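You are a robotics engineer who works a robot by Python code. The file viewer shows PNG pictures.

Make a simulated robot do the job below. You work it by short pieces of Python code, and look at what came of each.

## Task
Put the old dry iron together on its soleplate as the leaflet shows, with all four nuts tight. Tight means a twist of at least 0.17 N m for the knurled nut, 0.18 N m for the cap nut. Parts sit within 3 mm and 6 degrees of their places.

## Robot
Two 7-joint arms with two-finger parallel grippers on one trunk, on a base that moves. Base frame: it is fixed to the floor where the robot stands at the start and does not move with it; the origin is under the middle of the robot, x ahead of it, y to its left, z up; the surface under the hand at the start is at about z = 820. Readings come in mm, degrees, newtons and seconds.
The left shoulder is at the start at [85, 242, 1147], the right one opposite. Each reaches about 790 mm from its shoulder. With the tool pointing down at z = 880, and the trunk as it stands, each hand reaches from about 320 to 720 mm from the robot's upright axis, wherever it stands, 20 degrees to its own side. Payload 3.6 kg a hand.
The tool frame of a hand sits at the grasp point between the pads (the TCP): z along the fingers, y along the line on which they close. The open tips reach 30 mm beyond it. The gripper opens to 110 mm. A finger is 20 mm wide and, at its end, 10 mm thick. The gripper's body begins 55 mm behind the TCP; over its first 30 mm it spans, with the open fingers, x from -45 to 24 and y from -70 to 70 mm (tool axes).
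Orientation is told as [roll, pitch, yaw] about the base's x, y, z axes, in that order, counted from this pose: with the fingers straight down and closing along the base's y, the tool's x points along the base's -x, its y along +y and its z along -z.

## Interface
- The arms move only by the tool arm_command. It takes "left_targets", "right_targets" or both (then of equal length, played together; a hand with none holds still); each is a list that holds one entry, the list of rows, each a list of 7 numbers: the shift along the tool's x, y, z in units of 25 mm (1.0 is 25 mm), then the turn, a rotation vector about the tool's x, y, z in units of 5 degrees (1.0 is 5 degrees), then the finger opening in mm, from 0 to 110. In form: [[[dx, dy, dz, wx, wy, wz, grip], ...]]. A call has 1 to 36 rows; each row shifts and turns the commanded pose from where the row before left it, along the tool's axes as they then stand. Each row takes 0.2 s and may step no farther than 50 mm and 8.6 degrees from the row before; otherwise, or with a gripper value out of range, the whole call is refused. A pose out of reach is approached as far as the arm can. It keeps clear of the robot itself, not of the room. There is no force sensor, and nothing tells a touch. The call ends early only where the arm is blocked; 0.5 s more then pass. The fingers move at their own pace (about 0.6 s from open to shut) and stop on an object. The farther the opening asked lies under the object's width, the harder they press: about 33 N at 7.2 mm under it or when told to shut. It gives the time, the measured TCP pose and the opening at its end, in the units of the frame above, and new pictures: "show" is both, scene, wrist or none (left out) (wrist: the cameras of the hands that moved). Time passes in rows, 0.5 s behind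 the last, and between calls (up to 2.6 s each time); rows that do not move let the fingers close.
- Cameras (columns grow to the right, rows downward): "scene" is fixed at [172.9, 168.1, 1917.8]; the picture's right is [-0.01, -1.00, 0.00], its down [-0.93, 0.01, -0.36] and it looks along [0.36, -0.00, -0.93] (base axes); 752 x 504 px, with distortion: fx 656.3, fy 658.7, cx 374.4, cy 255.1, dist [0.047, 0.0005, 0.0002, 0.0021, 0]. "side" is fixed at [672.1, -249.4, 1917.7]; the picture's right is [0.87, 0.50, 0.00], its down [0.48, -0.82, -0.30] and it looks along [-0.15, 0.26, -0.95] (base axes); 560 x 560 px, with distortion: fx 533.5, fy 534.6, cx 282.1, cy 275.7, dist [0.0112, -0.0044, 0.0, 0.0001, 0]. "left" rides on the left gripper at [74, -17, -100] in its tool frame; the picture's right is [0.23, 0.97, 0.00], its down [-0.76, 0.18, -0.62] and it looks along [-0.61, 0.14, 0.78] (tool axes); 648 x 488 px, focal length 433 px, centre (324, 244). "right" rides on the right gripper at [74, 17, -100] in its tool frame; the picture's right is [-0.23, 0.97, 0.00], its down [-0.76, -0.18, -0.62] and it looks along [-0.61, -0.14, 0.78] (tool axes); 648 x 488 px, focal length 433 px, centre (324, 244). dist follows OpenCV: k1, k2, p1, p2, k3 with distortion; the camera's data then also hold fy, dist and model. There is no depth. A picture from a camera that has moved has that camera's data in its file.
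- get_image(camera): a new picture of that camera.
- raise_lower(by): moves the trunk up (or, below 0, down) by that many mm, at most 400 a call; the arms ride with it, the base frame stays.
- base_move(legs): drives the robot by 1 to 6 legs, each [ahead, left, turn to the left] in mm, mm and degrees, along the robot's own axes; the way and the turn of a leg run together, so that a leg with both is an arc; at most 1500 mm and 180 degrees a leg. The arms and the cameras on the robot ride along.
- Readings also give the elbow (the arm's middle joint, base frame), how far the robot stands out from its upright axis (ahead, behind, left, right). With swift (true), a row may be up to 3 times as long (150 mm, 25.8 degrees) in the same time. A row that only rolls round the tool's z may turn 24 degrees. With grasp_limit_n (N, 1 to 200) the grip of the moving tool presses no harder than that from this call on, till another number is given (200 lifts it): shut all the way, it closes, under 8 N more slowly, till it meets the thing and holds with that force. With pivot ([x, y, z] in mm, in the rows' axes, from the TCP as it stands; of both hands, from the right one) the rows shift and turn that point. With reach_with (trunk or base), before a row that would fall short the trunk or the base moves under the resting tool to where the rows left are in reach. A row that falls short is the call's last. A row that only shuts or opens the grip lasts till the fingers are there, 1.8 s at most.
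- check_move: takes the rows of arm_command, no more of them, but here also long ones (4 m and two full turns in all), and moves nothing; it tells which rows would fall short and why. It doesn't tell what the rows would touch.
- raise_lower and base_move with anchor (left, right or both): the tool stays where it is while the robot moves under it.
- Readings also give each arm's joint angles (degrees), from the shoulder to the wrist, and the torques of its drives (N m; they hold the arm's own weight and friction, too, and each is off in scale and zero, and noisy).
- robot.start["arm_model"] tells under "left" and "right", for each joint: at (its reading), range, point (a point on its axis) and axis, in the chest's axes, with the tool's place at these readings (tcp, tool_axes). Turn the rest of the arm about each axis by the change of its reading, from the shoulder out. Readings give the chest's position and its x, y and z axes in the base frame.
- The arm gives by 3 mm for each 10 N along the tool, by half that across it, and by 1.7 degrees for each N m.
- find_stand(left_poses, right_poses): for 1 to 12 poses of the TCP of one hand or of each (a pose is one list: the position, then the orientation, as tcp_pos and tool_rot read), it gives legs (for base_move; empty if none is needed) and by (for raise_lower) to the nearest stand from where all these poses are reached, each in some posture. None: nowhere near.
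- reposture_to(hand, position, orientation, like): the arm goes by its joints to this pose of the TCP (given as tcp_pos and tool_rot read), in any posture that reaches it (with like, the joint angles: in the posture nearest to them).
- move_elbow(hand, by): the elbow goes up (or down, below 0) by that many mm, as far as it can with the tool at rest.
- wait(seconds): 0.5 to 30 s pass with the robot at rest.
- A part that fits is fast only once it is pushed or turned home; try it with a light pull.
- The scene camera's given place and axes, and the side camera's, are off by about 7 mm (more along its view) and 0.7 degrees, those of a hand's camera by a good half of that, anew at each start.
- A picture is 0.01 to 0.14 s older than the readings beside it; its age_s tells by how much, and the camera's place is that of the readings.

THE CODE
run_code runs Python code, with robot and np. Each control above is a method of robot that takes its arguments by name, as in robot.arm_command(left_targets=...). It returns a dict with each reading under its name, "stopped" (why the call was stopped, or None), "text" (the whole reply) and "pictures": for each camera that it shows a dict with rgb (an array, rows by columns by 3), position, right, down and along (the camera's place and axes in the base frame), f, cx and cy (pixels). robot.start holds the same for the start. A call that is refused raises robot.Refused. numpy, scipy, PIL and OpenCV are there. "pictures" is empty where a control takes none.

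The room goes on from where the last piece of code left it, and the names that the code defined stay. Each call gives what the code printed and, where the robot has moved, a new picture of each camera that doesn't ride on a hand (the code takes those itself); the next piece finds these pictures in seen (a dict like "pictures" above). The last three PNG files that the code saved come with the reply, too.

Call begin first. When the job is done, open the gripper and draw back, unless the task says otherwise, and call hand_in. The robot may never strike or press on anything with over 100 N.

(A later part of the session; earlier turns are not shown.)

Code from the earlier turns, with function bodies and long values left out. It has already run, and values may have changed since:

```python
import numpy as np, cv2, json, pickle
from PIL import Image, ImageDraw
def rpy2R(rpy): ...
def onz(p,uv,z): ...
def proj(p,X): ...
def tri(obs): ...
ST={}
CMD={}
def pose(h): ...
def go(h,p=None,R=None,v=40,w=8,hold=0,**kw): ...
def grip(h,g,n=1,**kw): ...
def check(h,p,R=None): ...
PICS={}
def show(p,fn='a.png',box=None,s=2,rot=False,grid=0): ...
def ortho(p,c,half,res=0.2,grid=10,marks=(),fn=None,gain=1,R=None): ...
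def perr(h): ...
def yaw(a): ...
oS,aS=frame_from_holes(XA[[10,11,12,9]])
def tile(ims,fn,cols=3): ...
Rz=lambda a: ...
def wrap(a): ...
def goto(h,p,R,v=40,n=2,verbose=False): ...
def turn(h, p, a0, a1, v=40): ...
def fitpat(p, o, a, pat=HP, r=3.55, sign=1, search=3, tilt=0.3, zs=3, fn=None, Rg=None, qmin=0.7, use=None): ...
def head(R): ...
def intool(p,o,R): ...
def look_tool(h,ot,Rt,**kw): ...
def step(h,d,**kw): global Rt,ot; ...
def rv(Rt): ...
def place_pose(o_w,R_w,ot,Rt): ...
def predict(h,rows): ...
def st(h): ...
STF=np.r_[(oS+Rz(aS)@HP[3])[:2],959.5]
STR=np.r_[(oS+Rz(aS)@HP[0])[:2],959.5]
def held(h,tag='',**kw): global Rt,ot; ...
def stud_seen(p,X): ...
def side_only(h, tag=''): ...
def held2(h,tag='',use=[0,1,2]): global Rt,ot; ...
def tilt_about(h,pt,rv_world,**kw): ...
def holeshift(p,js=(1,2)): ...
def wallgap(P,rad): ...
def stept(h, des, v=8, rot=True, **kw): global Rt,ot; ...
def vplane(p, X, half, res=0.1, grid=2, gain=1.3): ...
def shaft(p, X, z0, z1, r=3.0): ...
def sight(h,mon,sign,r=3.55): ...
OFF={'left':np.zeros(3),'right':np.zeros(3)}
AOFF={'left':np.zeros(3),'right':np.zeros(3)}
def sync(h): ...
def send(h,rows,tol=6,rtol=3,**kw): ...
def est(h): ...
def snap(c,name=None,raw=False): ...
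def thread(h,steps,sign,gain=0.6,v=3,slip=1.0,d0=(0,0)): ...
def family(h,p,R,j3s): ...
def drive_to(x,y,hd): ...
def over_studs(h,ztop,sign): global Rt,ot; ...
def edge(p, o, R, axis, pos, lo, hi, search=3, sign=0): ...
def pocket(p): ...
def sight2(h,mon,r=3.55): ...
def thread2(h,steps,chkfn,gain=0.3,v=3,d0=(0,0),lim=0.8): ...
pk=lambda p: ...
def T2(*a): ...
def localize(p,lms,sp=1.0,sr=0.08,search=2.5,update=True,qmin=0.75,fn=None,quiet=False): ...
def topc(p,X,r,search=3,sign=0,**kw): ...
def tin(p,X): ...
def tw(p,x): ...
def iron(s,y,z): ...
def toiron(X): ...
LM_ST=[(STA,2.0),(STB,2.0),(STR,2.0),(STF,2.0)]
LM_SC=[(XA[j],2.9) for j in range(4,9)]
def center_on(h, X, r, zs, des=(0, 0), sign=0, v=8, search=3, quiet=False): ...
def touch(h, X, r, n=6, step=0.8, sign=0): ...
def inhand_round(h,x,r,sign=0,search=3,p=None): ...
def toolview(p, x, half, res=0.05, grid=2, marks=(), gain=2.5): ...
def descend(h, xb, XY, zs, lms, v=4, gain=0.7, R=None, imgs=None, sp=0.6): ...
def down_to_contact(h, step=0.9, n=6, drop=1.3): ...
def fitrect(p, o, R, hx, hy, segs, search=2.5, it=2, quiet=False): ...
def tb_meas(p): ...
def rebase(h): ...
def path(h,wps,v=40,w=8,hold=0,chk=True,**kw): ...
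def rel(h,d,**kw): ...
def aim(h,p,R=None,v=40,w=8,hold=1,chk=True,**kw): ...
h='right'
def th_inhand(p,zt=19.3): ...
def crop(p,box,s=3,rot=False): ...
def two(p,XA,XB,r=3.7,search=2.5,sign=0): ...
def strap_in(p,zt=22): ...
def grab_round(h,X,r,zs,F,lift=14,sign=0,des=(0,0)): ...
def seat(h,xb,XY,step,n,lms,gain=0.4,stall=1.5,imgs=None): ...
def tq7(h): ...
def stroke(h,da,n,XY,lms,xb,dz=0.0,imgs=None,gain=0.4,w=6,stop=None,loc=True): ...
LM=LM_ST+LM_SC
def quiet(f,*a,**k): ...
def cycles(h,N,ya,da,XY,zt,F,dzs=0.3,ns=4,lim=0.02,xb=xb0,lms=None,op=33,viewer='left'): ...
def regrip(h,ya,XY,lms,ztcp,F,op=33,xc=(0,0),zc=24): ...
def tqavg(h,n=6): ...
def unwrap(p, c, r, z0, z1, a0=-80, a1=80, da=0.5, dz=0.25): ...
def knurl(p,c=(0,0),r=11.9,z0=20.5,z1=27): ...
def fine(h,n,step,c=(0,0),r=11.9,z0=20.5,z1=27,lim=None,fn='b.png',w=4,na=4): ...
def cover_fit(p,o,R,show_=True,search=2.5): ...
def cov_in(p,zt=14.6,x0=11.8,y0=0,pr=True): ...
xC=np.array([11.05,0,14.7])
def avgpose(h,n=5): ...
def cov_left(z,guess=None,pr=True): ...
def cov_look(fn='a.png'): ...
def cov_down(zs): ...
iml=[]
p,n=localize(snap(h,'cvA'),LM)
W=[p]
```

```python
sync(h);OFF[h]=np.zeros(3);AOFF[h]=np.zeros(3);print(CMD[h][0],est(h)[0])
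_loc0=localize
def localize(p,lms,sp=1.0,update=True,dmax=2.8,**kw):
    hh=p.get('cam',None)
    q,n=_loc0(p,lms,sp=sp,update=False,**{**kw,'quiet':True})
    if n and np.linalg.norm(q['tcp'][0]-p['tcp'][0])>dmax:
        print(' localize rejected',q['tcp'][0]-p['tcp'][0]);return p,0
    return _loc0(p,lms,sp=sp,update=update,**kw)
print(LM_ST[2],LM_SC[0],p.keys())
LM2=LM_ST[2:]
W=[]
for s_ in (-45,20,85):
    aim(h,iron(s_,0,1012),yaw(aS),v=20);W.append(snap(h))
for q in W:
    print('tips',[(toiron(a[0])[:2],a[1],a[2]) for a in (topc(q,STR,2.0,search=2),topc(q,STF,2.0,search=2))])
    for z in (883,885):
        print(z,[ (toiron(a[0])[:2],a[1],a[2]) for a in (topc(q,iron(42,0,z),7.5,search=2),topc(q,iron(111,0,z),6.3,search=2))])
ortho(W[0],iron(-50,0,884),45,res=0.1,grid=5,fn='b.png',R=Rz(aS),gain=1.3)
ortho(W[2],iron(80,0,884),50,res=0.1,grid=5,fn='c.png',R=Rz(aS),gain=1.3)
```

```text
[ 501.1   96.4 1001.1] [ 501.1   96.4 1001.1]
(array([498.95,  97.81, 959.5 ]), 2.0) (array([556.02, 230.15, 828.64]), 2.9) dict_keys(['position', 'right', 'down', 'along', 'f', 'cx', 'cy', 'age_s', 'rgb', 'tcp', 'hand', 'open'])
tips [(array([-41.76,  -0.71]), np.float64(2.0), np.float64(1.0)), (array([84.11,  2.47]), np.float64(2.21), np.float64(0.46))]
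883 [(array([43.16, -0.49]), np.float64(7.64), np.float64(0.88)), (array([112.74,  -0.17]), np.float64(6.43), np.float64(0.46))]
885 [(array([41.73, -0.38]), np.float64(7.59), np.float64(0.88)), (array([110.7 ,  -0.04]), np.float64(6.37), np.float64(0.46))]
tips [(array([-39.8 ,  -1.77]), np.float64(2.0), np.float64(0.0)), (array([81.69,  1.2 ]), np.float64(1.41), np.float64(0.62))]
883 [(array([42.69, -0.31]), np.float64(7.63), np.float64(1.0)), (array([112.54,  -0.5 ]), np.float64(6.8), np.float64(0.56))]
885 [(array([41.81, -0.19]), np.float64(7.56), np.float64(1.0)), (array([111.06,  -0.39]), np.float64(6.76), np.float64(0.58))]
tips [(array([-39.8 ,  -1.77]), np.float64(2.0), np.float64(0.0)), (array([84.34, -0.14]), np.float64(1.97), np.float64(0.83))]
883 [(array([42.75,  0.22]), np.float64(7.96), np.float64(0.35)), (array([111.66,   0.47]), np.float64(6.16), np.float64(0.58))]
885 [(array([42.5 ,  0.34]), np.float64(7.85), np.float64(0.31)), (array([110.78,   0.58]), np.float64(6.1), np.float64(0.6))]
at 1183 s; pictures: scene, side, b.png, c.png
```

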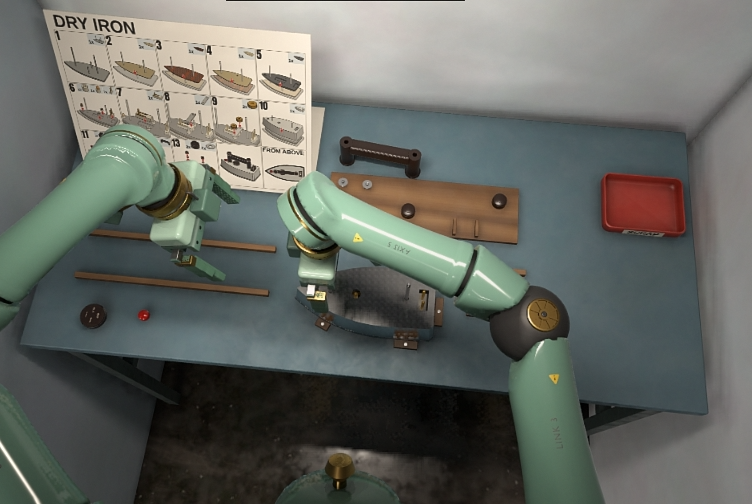

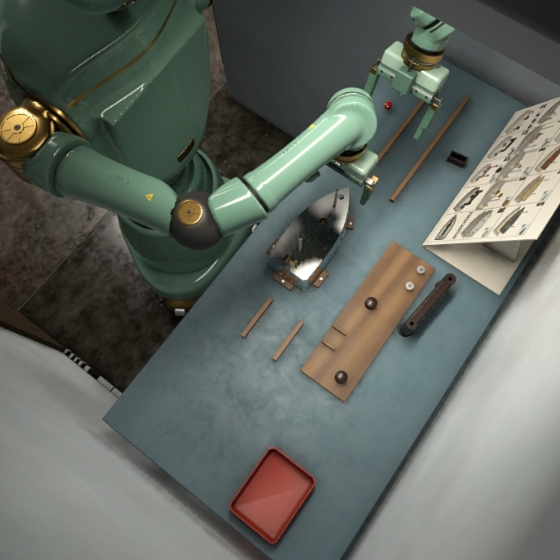

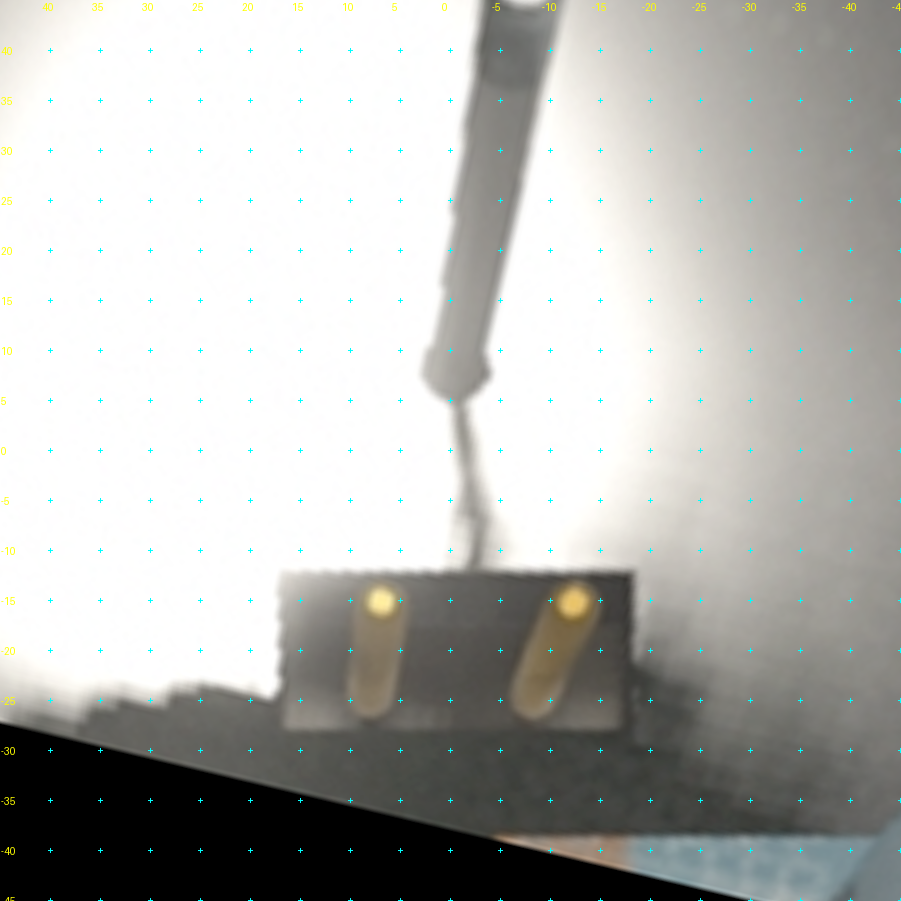

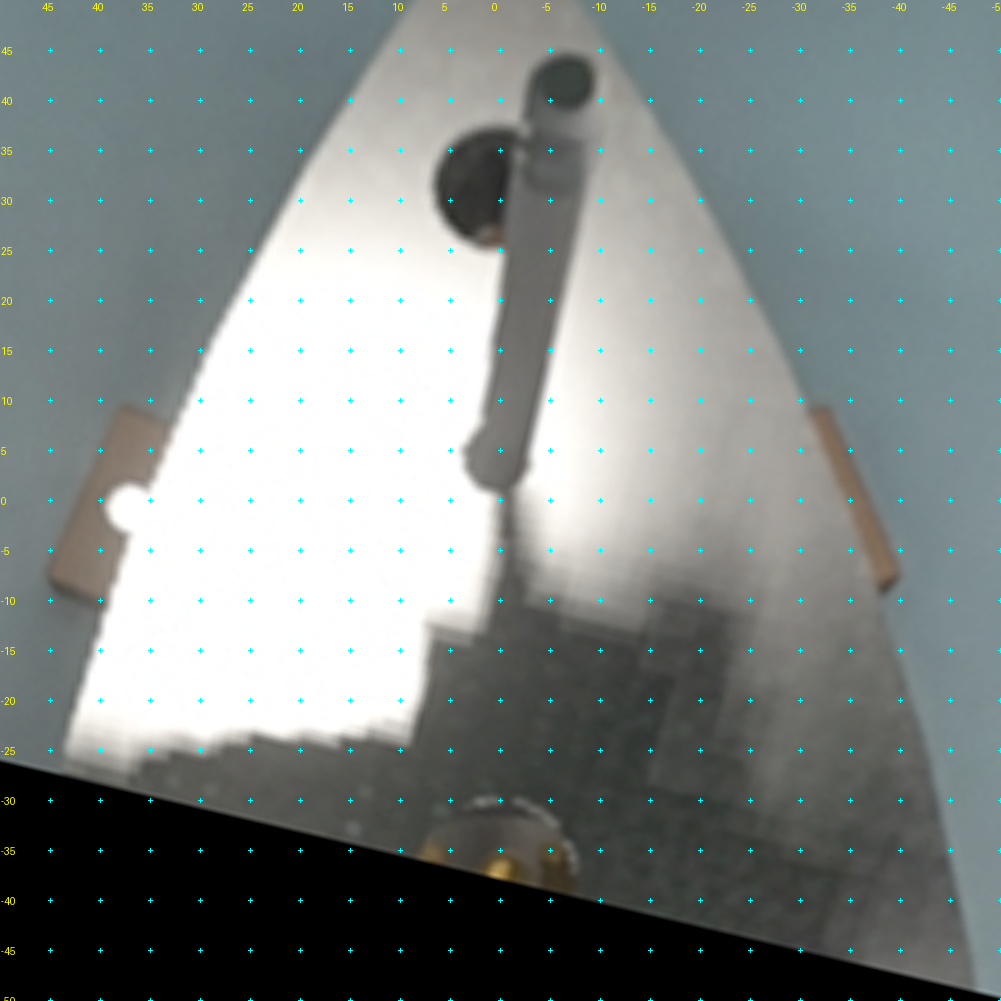

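```python
ZC=884.5
aim('right',iron(40,0,1060),yaw(aS),v=30)
aim('right',[650,30,1075],rpy2R([0,-22,140]),v=35);st('right')
drive_to(40,95,-3)
show(snap('right'),'a.png',s=2,rot=True)
h='left'
print(ST['right_elbow'],ST['left_elbow'])
print(check('left',[486,645,900],yaw(-90)),check('left',[690,505,900],yaw(-90)))
```

```text
CHECK: right hand would fall short: row 7, 8 (row 7: the arm is stretched; short by 18.0 mm and 5.0 degrees; no clear posture reaches the last pose from here; it does with the base 100.0 mm ahead and 0.0 to the left; it does with the tool turned by [1.0, -29.0, -8.0] degrees about the base axes; with reach_with the robot looks for a place from which the rows are in reach)
Traceback (most recent call last):
  File "code151", line 3, in <module>
    aim('right',[650,30,1075],rpy2R([0,-22,140]),v=35);st('right')
    ~~~^^^^^^^^^^^^^^^^^^^^^^^^^^^^^^^^^^^^^^^^^^^^^^^
  File "code88", line 14, in aim
    return go(h,np.array(p,float)-OFF[h],Rot.from_rotvec(-AOFF[h],degrees=True).as_matrix()@R,v=v,w=w,hold=hold,chk=chk,shift=True,**kw)
  File "code88", line 10, in path
    return _path(h,wps,v,w,hold,chk,**kw)
Halt
at 1184 s; pictures: scene, side
```

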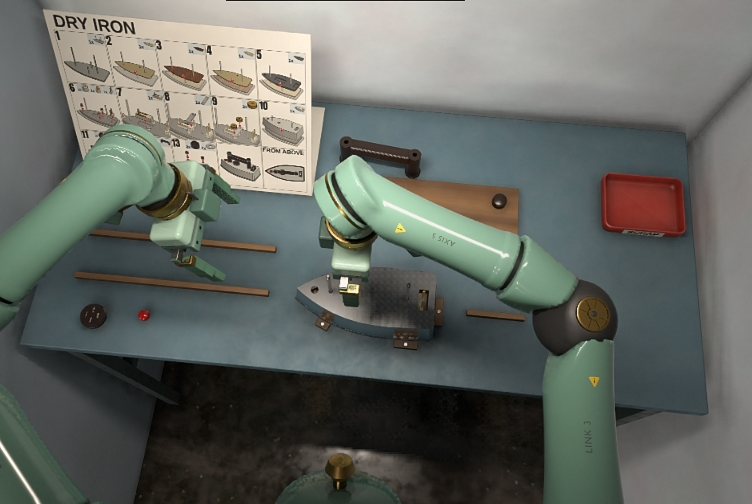

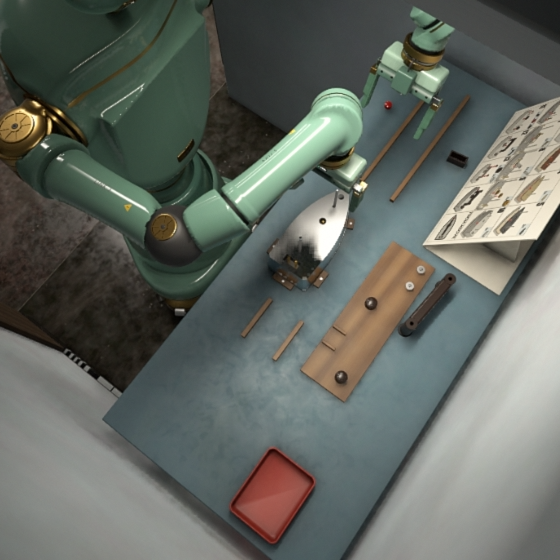

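```python
aim('right',[590,20,1065],rpy2R([0,-18,120]),v=35);st('right')
drive_to(40,95,-3)
show(snap('right'),'a.png',s=2,rot=True)
h='left'
print(ST['right_elbow'],ST['left_elbow'])
print(check('left',[486,645,900],yaw(-90)),check('left',[690,505,860],yaw(-90)))
```

```text
right t 1185.6 pos [590.5, 19.1, 1067.8] rot [-0.1, -17.8, 119.9] open 109.9 cmd [ 590.72   20.23 1065.08] J [107, 21, -83, 56, -116, 125, 51] elbowgap 215
None [40.8, 91.6, -3.4] [681.0, 324.0, 518.0, 397.0]
left t 1187.3 pos [587.4, 272.4, 1065.3] rot [0.1, -20.1, -96.3] open 110.2 cmd [ 587.4  272.4 1065.3] J [111, 48, -89, 90, 145, -103, -16] elbowgap 209
right t 1187.3 pos [632.4, -83.5, 1065.6] rot [-0.2, -17.9, 119.8] open 109.9 cmd [ 632.4  -83.5 1065.6] J [107, 21, -83, 56, -116, 125, 51] elbowgap 116
[402.5, -257.0, 1190.7] [375.7, 526.3, 1195.9]
every row is in reach every row is in reach
at 1187 s; pictures: scene, side, a.png
```

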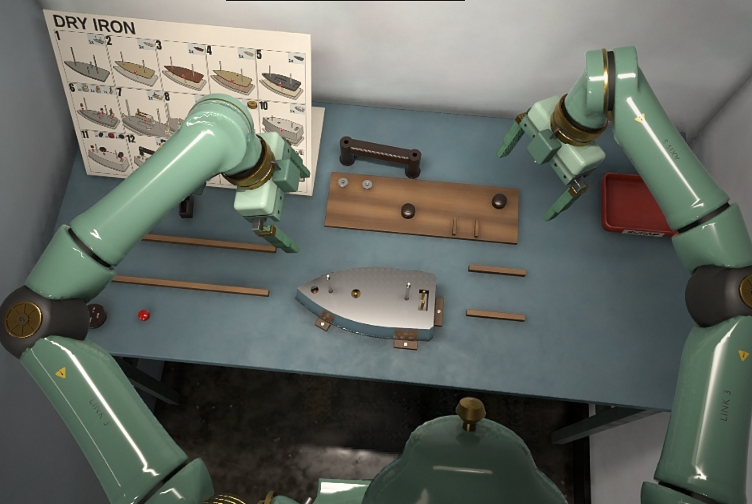

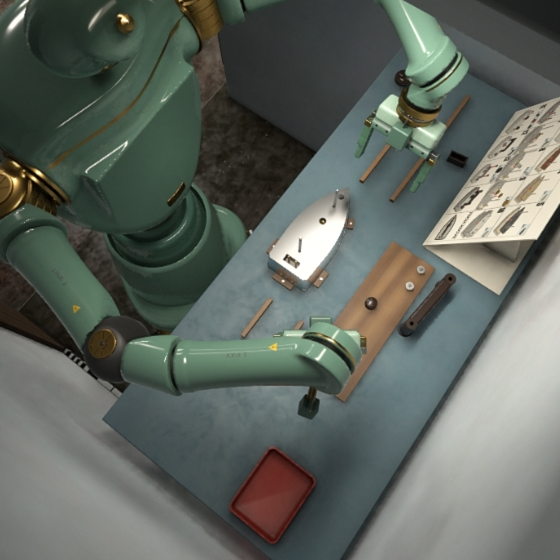

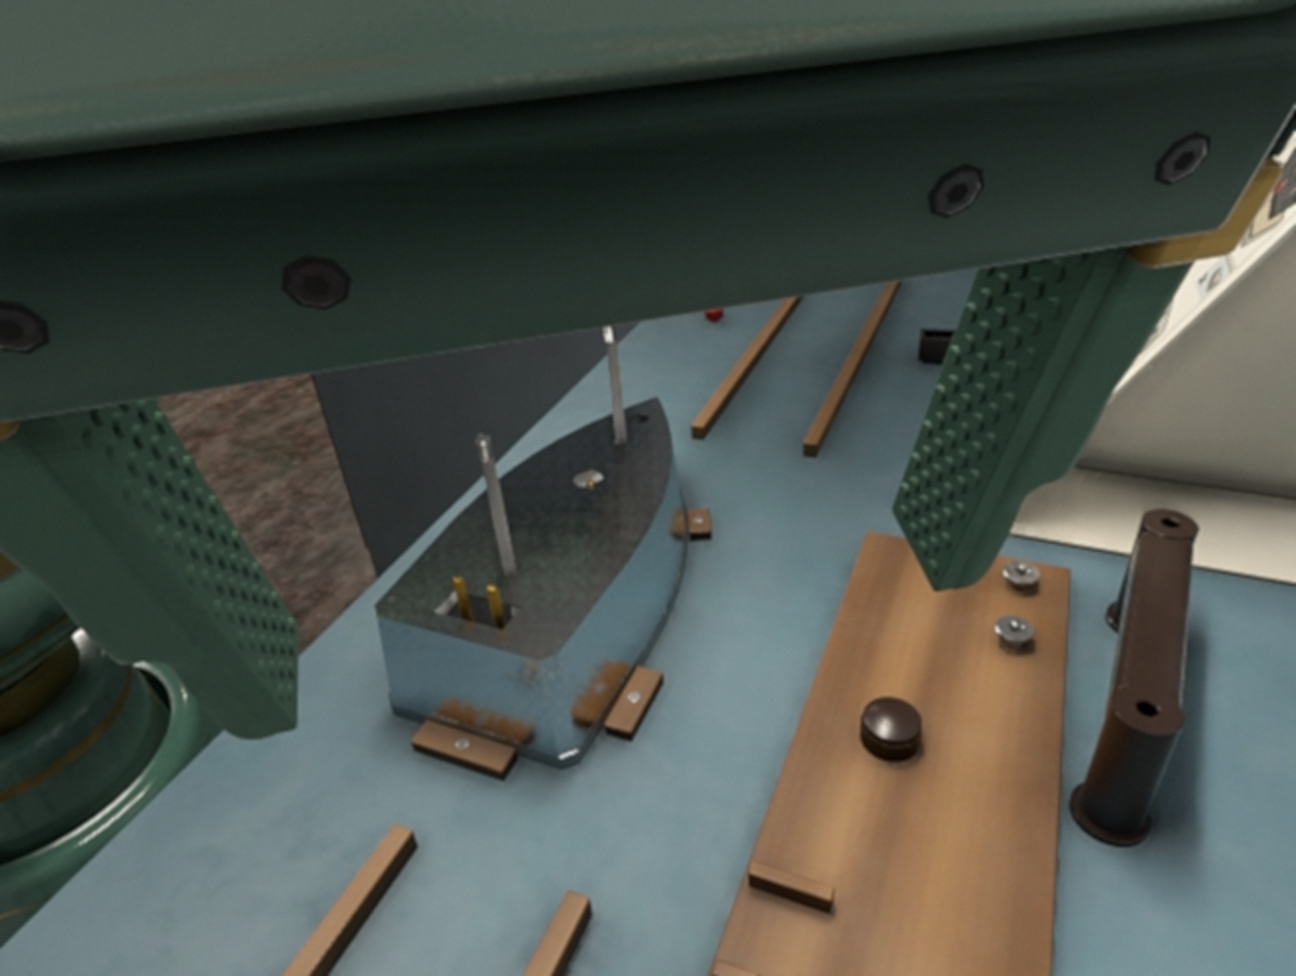

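```python
aim(h,[600,420,1020],yaw(-50),v=35)
aim(h,[650,505,930],yaw(0),v=35);st(h)
p=snap(h,'sh0');show(p,'a.png',s=2)
aim(h,[620,600,930],rpy2R([0,-15,0]),v=30);st(h)
p=snap(h,'lf11');show(p,'b.png',s=2)
```

```text
left t 1191.7 pos [650.1, 506.6, 931.6] rot [0.0, 0.2, -0.1] open 110.2 cmd [650. 505. 930.] J [108, 52, -110, 64, 130, -95, 42] elbowgap 192
left t 1193.0 pos [620.0, 598.8, 928.6] rot [0.3, -15.3, -0.2] open 110.2 cmd [620. 600. 930.] J [106, 71, -107, 76, 114, -77, 30] elbowgap 136
at 1193 s; pictures: scene, side, a.png, b.png
```

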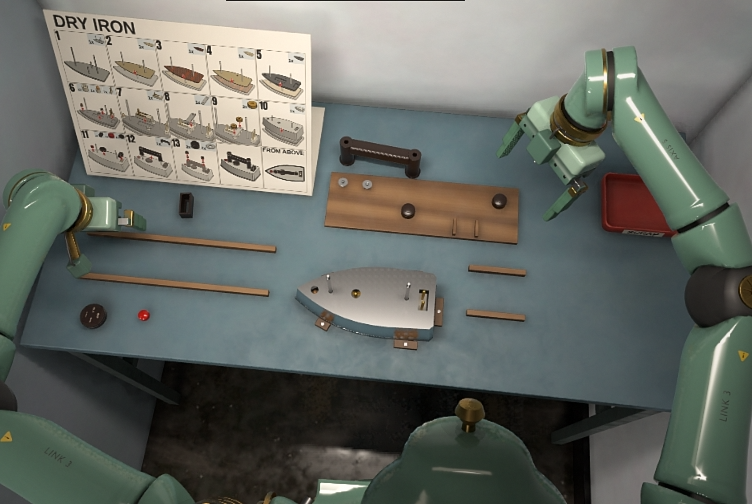

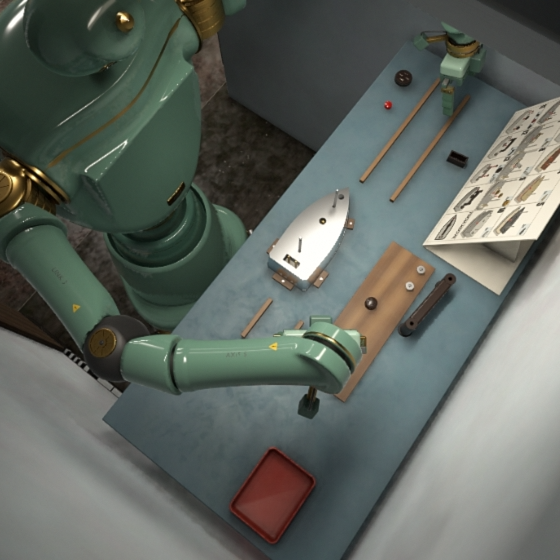

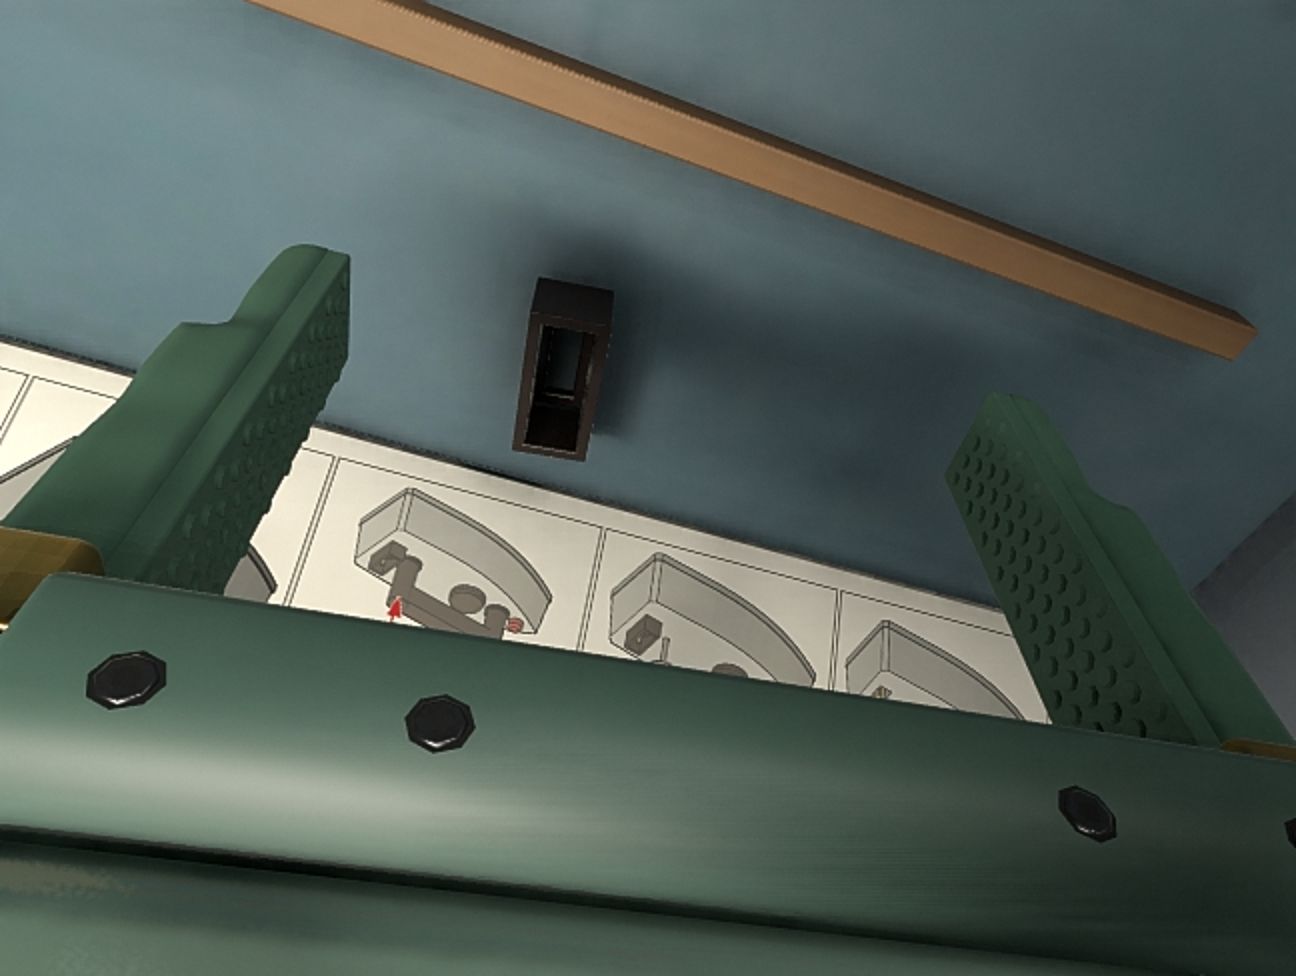

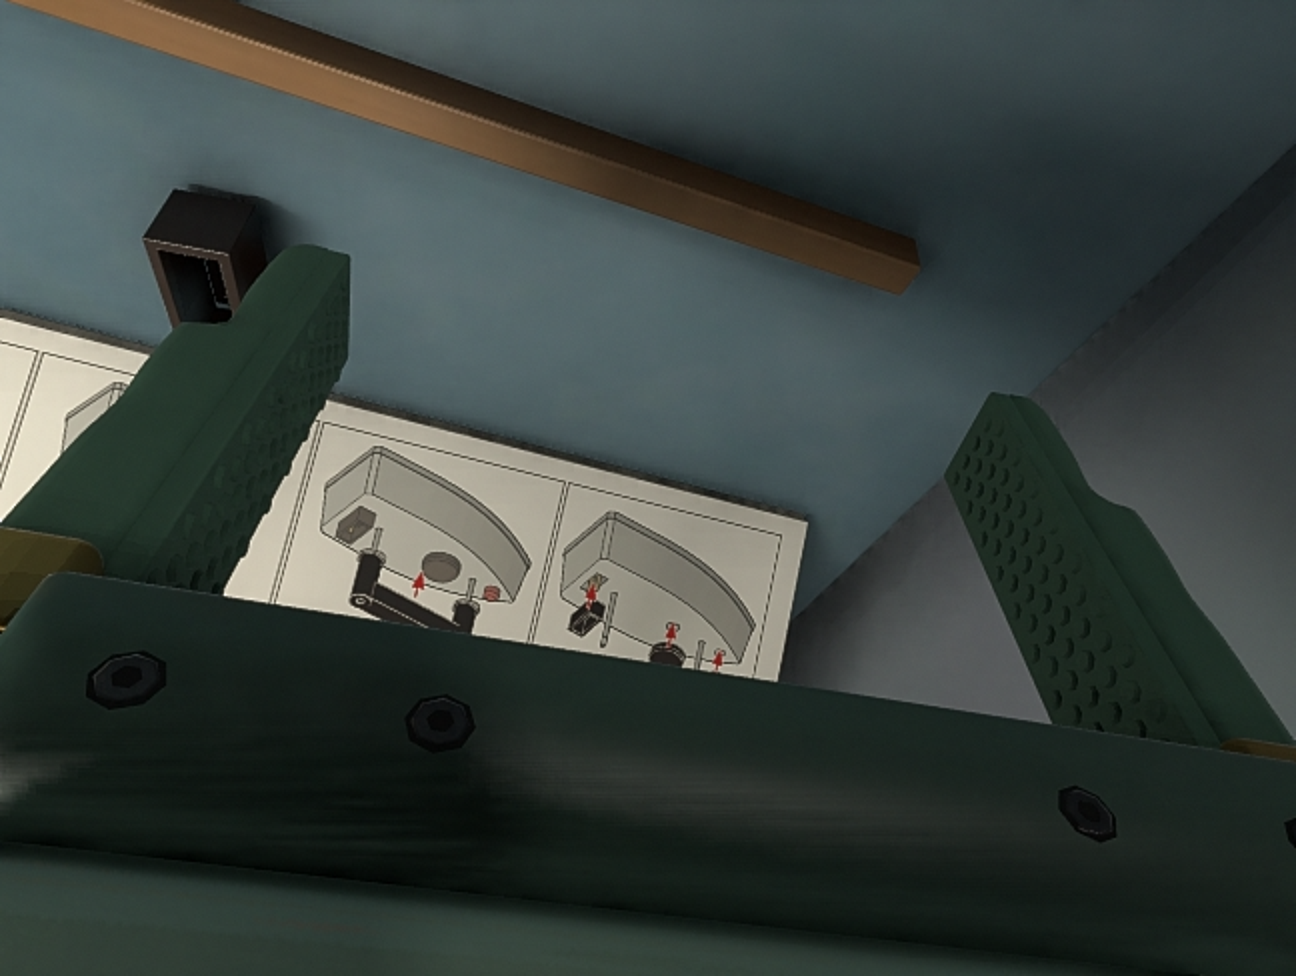

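```python
aim(h,[640,560,930],yaw(-45),v=30);V=[PICS['sh0'],snap(h)]
aim(h,[680,510,925],yaw(-90),v=30);st(h);V.append(snap(h))
grip(h,60)
aim(h,[660,490,900],yaw(-90),v=25);V.append(snap(h))
X0=np.array([690,503,840.])
ims=[]
for q in V:
    u=np.array(proj(q,X0)).ravel();b=(int(u[0])-60,int(u[1])-60,int(u[0])+60,int(u[1])+60);print(b)
    im=Image.fromarray((255*(q['rgb']/255.)**0.6).astype(np.uint8)).crop(b).resize((840,840),Image.BICUBIC);ims.append(im)
tile(ims,'a.png',2)
print(onz(V[0],(584/2,496/2),820),onz(V[0],(320/2,425/2),820))
```

```text
left t 1196.3 pos [679.6, 508.2, 923.9] rot [-0.2, -0.1, -89.7] open 110.2 cmd [680.17 509.54 926.36] J [100, 46, -96, 50, 126, -102, -50] elbowgap 216
(247, 128, 367, 248)
(229, 183, 349, 303)
(292, 79, 412, 199)
(354, 75, 474, 195)
[746.72 504.26 820.  ] [737.96 422.67 820.  ]
at 1202 s; pictures: scene, side, a.png
```

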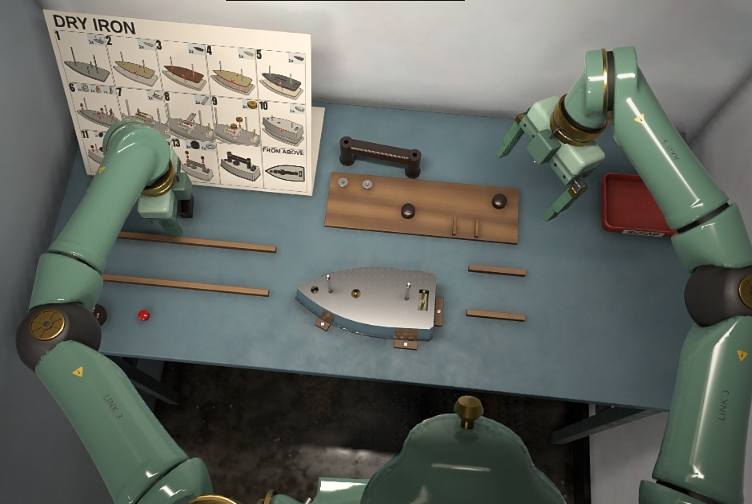

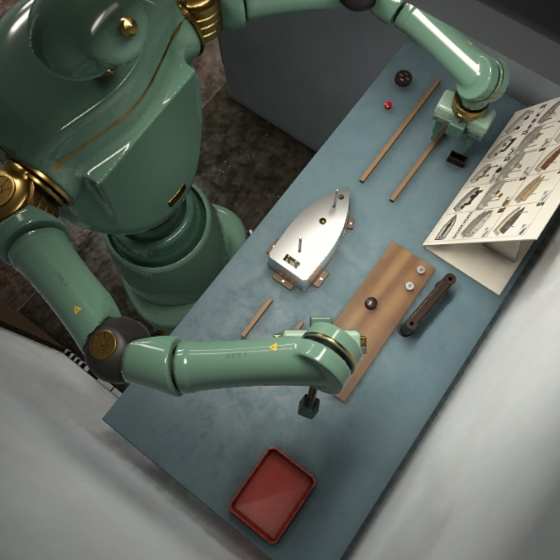

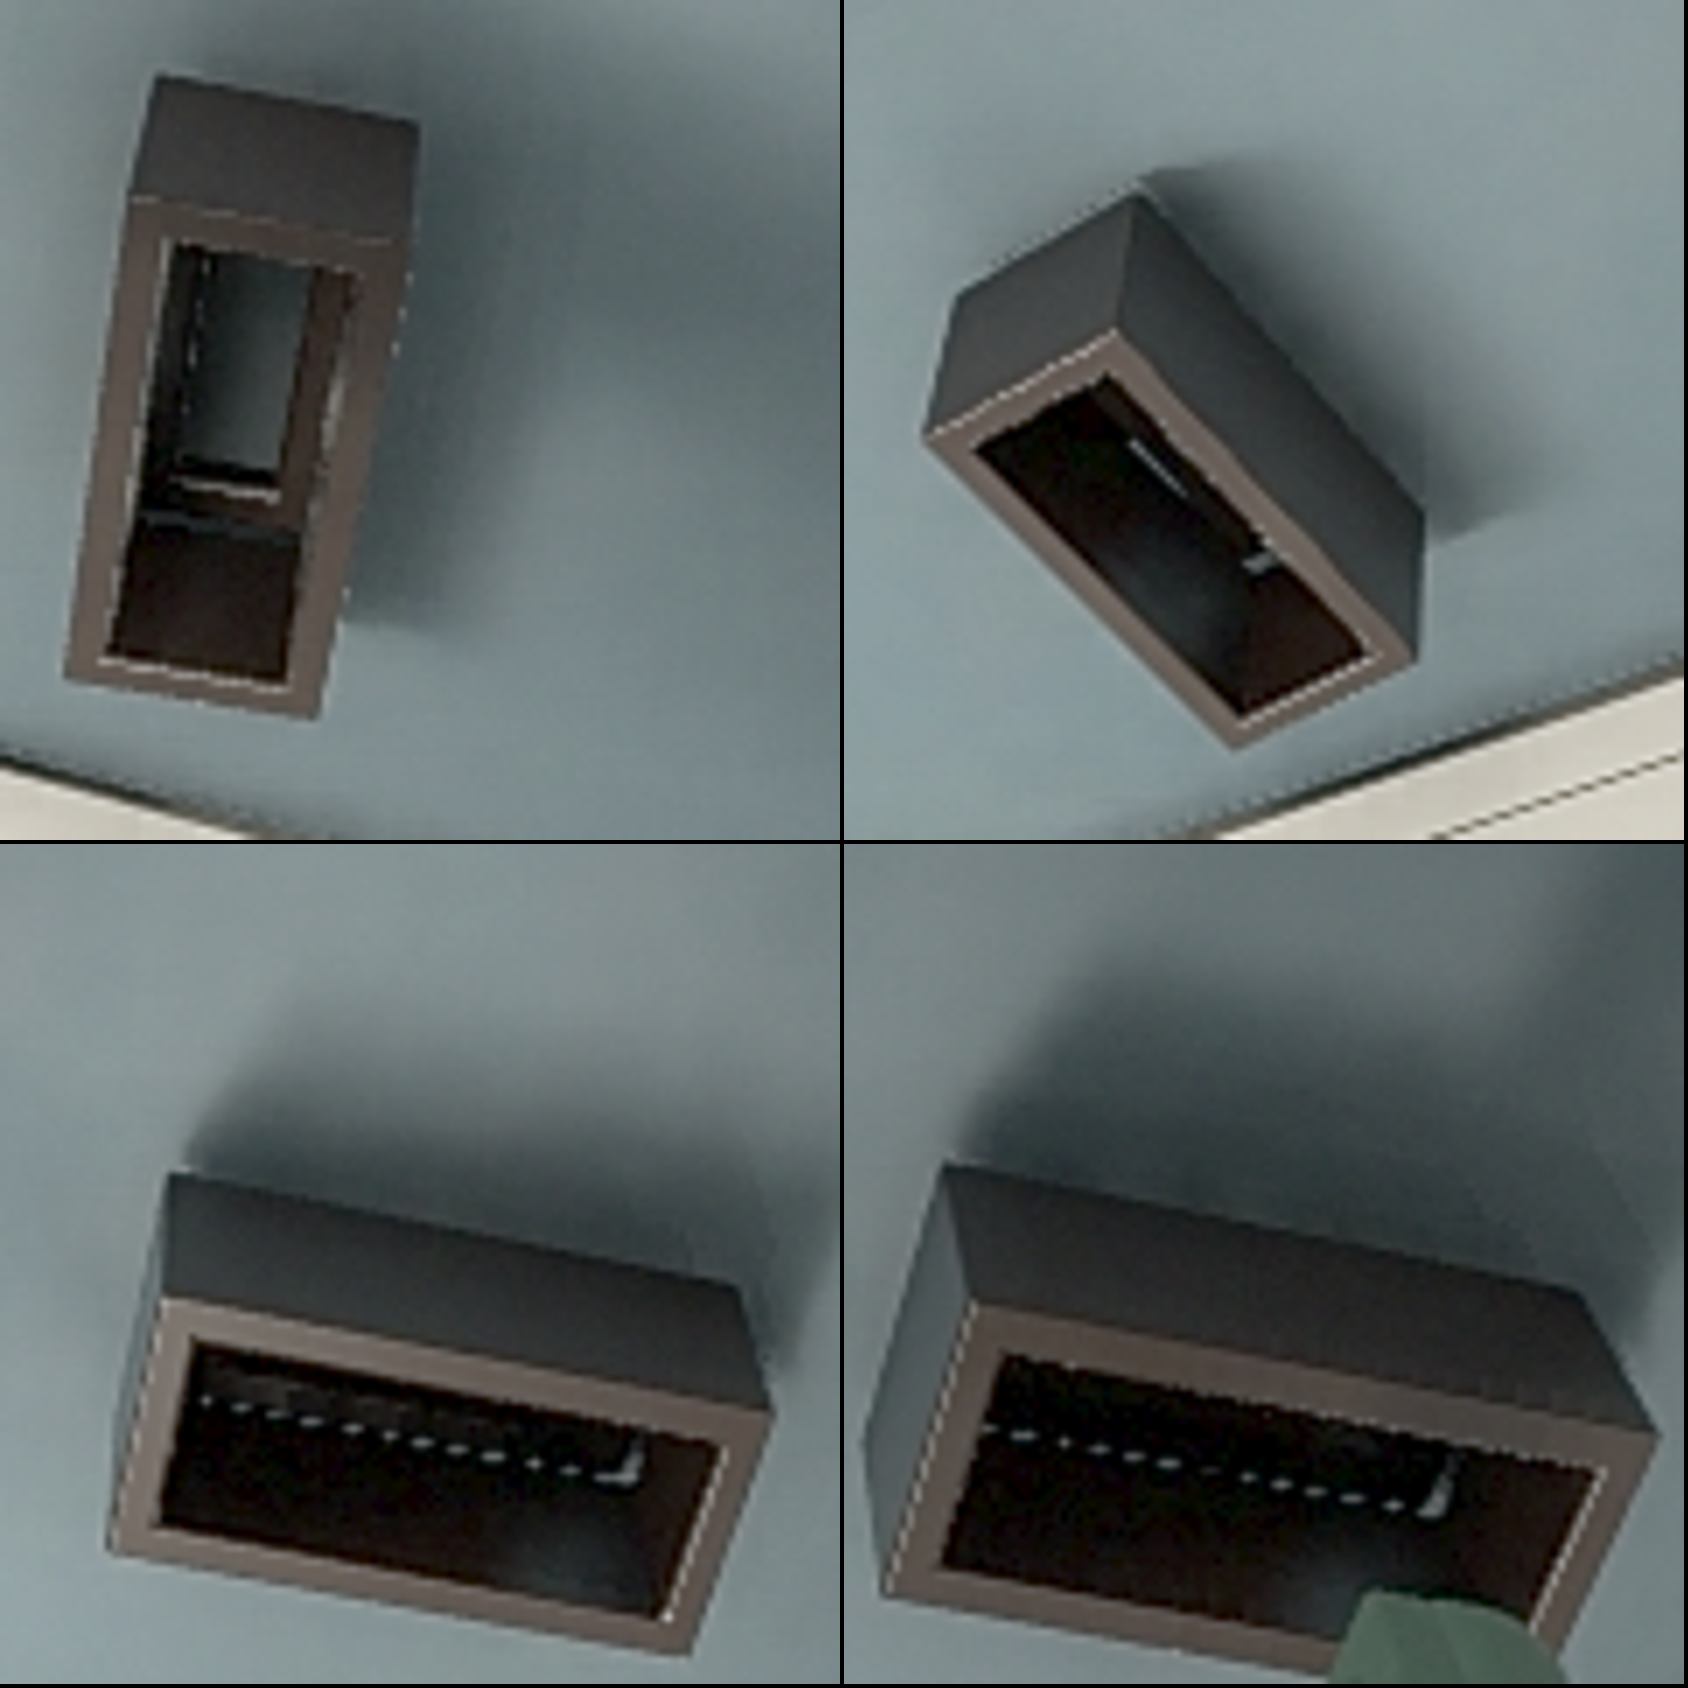

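```python
B=[(247,128),(229,183),(292,79),(354,75)]
def U(i,x,y): return (V[i],(B[i][0]+(x-844*(i%2))/7-0.5,B[i][1]+(y-844*(i//2))/7-0.5))
C={'--':[U(0,130,197),U(1,922,437),U(2,107,1550),U(3,882,1595)],'-+':[U(0,415,245),U(1,1118,328),U(2,160,1298),U(3,972,1302)],
'+-':[U(0,65,678),U(1,1235,752),U(2,692,1657)],'++':[U(0,318,718),U(1,1418,660),U(2,775,1412),U(3,1660,1435)],
'b-+':[U(0,420,122),U(1,1137,192),U(2,170,1172),U(3,945,1162)],'b--':[U(0,157,75),U(1,957,297)],'b++':[U(1,1425,515),U(2,733,1283),U(3,1577,1290)]}
Q={k:tri(v) for k,v in C.items()}
for k in Q: print(k,Q[k])
Qs={k:np.array(v[0] if isinstance(v,tuple) else v) for k,v in Q.items()}
oH=np.mean([Qs[k] for k in ('--','-+','+-','++')],0);d=Qs['++']+Qs['+-']-Qs['-+']-Qs['--'];aH=np.degrees(np.arctan2(d[1],d[0]));print(oH,aH,np.linalg.norm(d)/2,np.linalg.norm(Qs['++']-Qs['+-']+Qs['-+']-Qs['--'])/2)
ortho(V[0],[oH[0],oH[1],Qs['b-+'][2]],35,res=0.08,grid=5,fn='a.png',R=Rz(aH),gain=4)
ortho(V[2],[oH[0],oH[1],Qs['b-+'][2]],35,res=0.08,grid=5,fn='b.png',R=Rz(aH),gain=4)
```

```text
-- (array([674.  , 479.21, 842.76]), [array([ 1.3, -1.2]), array([-1.3,  0.5]), array([0.9, 0.2]), array([ 1.1, -0.2])])
-+ (array([673.26, 498.94, 843.12]), [array([ 0.8, -0.6]), array([-1.7,  0.7]), array([ 0.9, -0.5]), array([ 0.8, -0.7])])
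+- (array([716.55, 480.24, 842.08]), [array([ 0.9, -0.7]), array([-0.9,  0.3]), array([1.1, 0.2])])
++ (array([715.15, 500.06, 842.74]), [array([ 0.9, -1. ]), array([-1.1,  0.3]), array([0.6, 0.3]), array([ 1.4, -0.2])])
b-+ (array([673.46, 498.77, 823.32]), [array([ 0.8, -0.5]), array([-0.9,  0.1]), array([0.5, 0.2]), array([ 0.8, -0.2])])
b-- (array([675.61, 478.59, 821.03]), [array([ 0. , -0.2]), array([0.1, 0.2])])
b++ (array([713.65, 501.37, 825.9 ]), [array([-0.9,  0.2]), array([-0.1, -0.1]), array([ 1.1, -0.9])])
[694.74 489.61 842.68] 1.4585418613241832 42.235208539465475 19.813234061863255
at 1202 s; pictures: a.png, b.png
```

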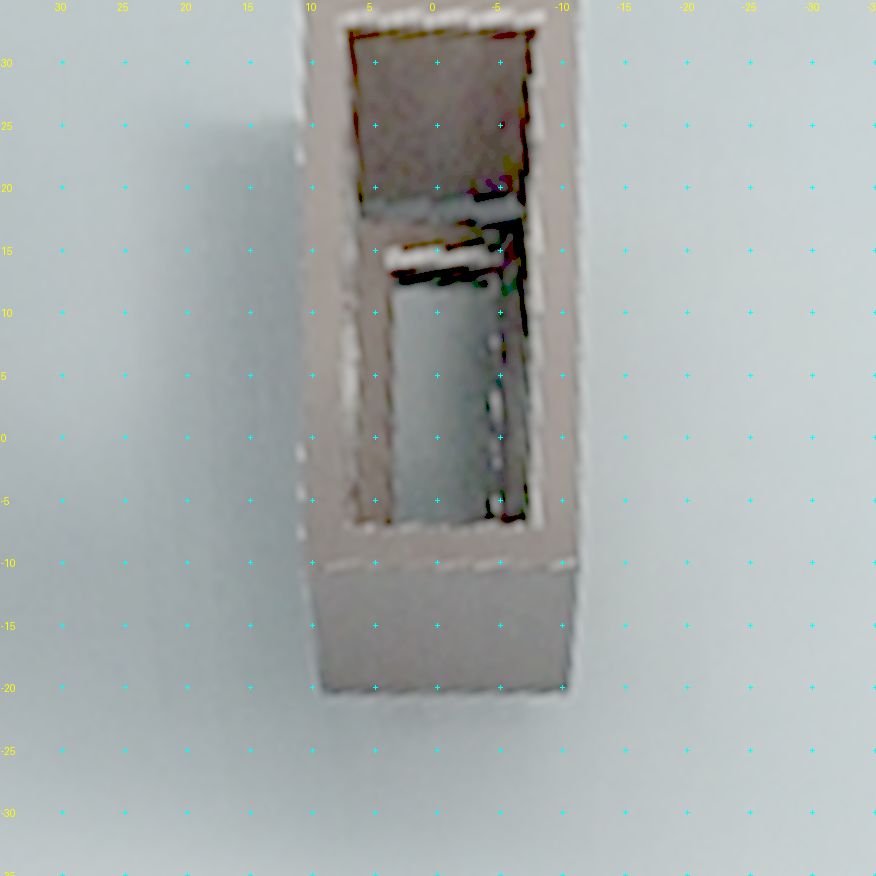

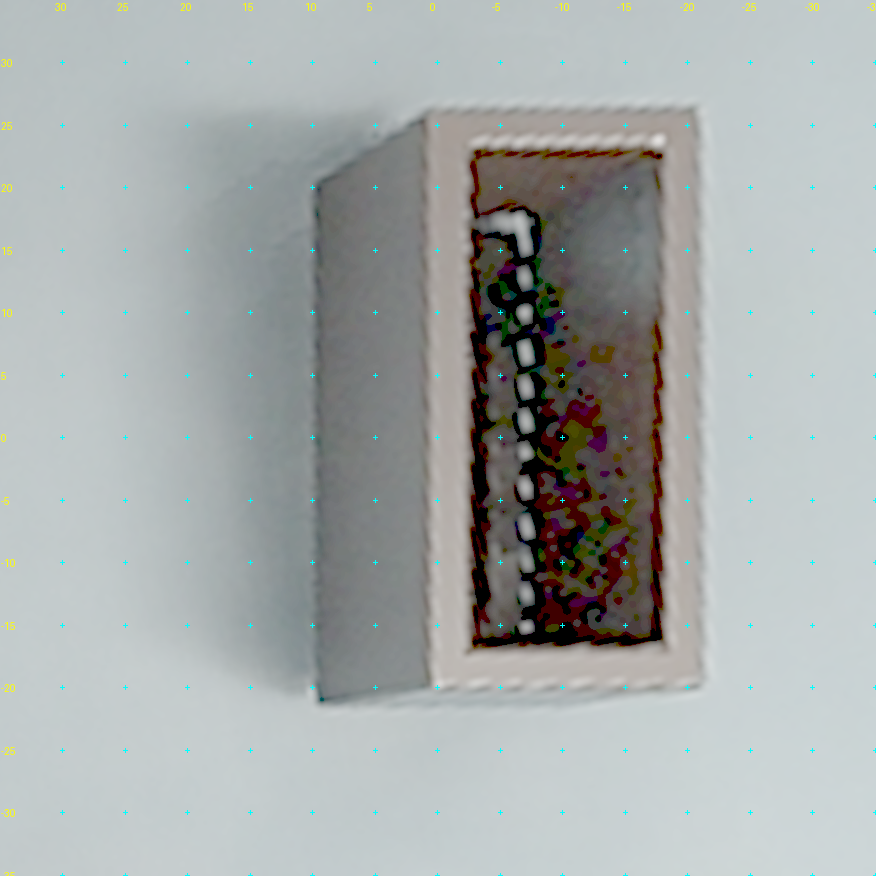

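```python
ps=snap('scene');pd=snap('side')
T1=tri([(ps,(311,35)),(pd,(535,239))]);T0=tri([(ps,(313,195)),(pd,(424,245))]);print(T1,T0)
lean=(T1[0][0]-T0[0][0])/(T1[0][2]-T0[0][2]);print('lean',lean,'leaflet x at z 912:',745+92*lean)
RH=Rz(aH);oH[2]=843
segH=[(0,1,-8,-1),(0,1,1,8),(0,-1,-8,-1),(0,-1,1,8),(1,-1,-18,-8),(1,-1,-5,5),(1,-1,8,18)]
grip(h,52)
aim(h,[oH[0],oH[1],885],yaw(aH-90),v=20)
p=snap(h);o,R=fitrect(p,oH,RH,21,10,segH,search=1.8);print(tin(p,o))
ortho(p,oH,30,res=0.07,grid=5,fn='a.png',R=RH,gain=2);st(h)
```

```text
(array([ 880.63,  265.36, 1056.13]), [array([0.5, 0.5]), array([ 0.6, -0.3])]) (array([732.23, 283.91, 787.56]), [array([-0.8, -0.8]), array([-0.9,  0.4])])
lean 0.5525805332200832 leaflet x at z 912: 795.8374090562477
 rect [694.53 488.85 843.  ] head 1.99 scale 1.0046 res [-0.01  0.02 -0.02  0.01 -0.01 -0.    0.01]
[-1.29 -0.44 42.09]
left t 1204.1 pos [695.2, 491.0, 885.2] rot [0.0, -0.2, -88.8] open 51.9 cmd [694.78 489.36 885.  ] J [96, 40, -97, 42, 124, -97, -54] elbowgap 238
at 1204 s; pictures: scene, side, a.png
```

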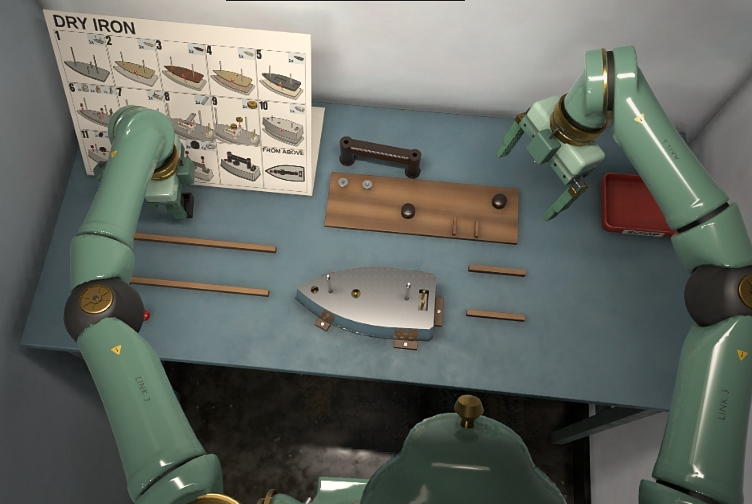

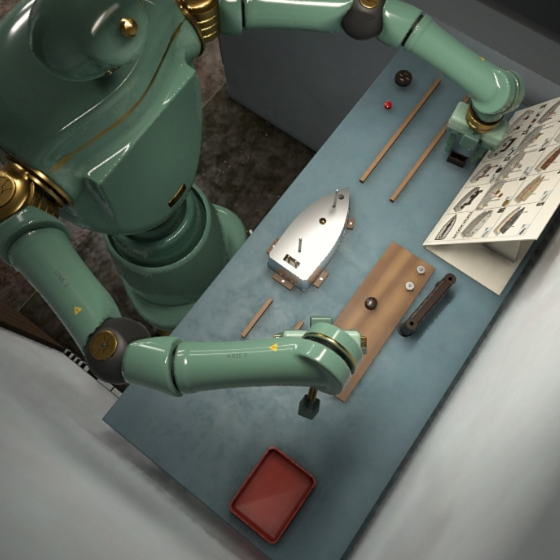

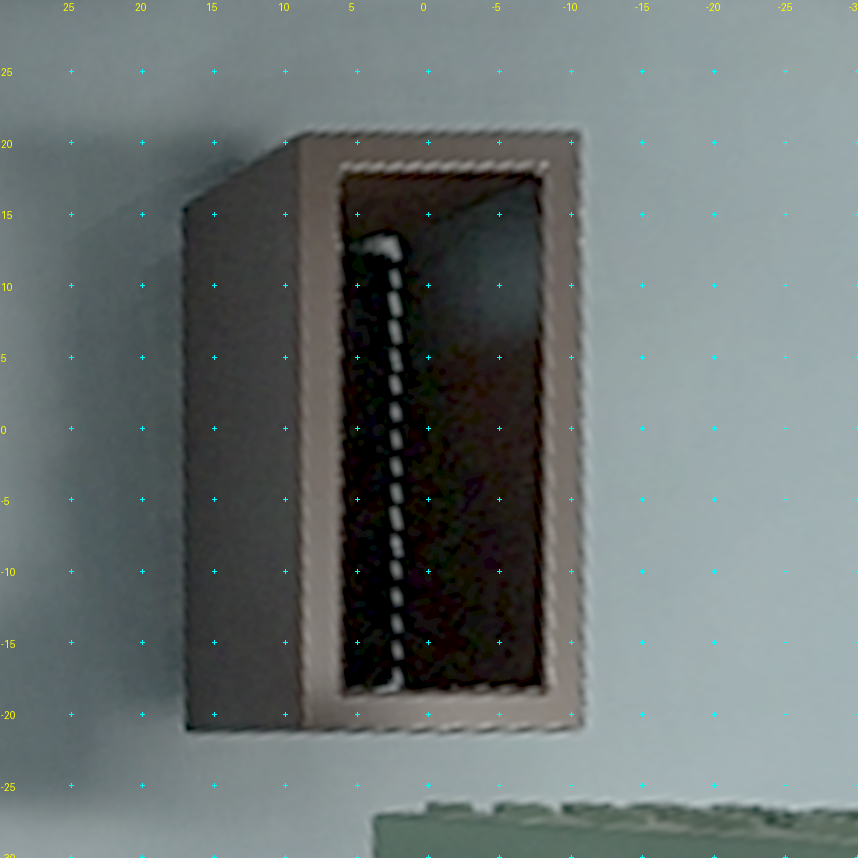

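```python
oH,RH=o,Rz(1.7)
for z in (870,857.5):
    aim(h,[oH[0],oH[1],z],yaw(head(RH)-90),v=8,chk=False)
    p=snap(h);o,R=fitrect(p,oH,RH,21,10,segH,search=1.5);print(tin(p,o));oH=o
grip(h,0,2,grasp_limit_n=15)
p0=snap(h);st(h)
rel(h,[0,0,14],v=5,hold=1,chk=False)
p1=snap(h,'sh2');st(h)
RHt=np.array([[0,1,0],[1,0,0],[0,0,-1.]])   # shroud axes in the tool frame: length along tool y
def sh_in(p,zt=14.5):
    t,M=p['tcp'];sg=[(1,-1,-18,-8),(1,-1,-5,5),(1,-1,8,18),(1,1,-18,-8),(1,1,8,18),(0,1,-8,-1),(0,-1,-8,-1)]
    o,R=fitrect(p,t+M@[0,0,zt],M@RHt,21,10,sg,search=1.3);a,Bm=intool(p,o,R);print('  in tool',a,'yaw %.2f'%np.degrees(np.arctan2(Bm[0,0],Bm[1,0])));return a
for zt in (14,15): sh_in(p0,zt);sh_in(p1,zt)
t,M=p1['tcp'];ortho(p1,t+M@[0,0,14.5],30,res=0.07,grid=5,fn='a.png',R=M@RHt,gain=2)
show(p1,'b.png',box=(190,90,430,290),s=4)
```

```text
rect [694.14 489.51 843.  ] head 1.88 scale 1.0017 res [ 0.   -0.   -0.02  0.02  0.01 -0.03  0.02]
[ 0.39 -0.33 27.1 ]
 rect [694.37 489.42 843.  ] head 1.94 scale 1.0052 res [ 0.    0.01  0.02 -0.03  0.01 -0.   -0.01]
[ 0.02 -0.09 14.6 ]
left t 1206.6 pos [694.7, 489.1, 857.8] rot [-0.1, 0.3, -88.1] open 41.9 cmd [694.06 488.41 857.31] J [92, 38, -96, 40, 122, -93, -55] elbowgap 248
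left t 1207.5 pos [694.6, 488.7, 872.6] rot [0.0, 0.2, -88.1] open 41.9 cmd [694.06 488.41 871.31] J [94, 39, -96, 41, 123, -95, -54] elbowgap 246
 rect [694.89 489.21 843.6 ] head 2.03 scale 0.9915 res [ 0.06  0.01 -0.04 -0.07  0.03  0.   -0.  ]
  in tool [-0.19  0.42 14.  ] yaw 0.33
 rect [694.9  489.07 857.94] head 2.52 scale 0.9950 res [ 0.12 -0.06 -0.13 -0.09  0.16 -0.05  0.05]
  in tool [-0.13  0.39 14.  ] yaw 0.72
 rect [695.08 488.57 842.6 ] head 2.03 scale 0.9997 res [ 0.05 -0.01 -0.02 -0.04  0.03  0.01 -0.01]
  in tool [-0.85  0.6  15.  ] yaw 0.33
 rect [695.12 488.42 856.93] head 2.52 scale 1.0021 res [ 0.1  -0.03 -0.17 -0.09  0.19 -0.04  0.04]
  in tool [-0.78  0.59 15.  ] yaw 0.72
at 1208 s; pictures: scene, side, a.png, b.png
```

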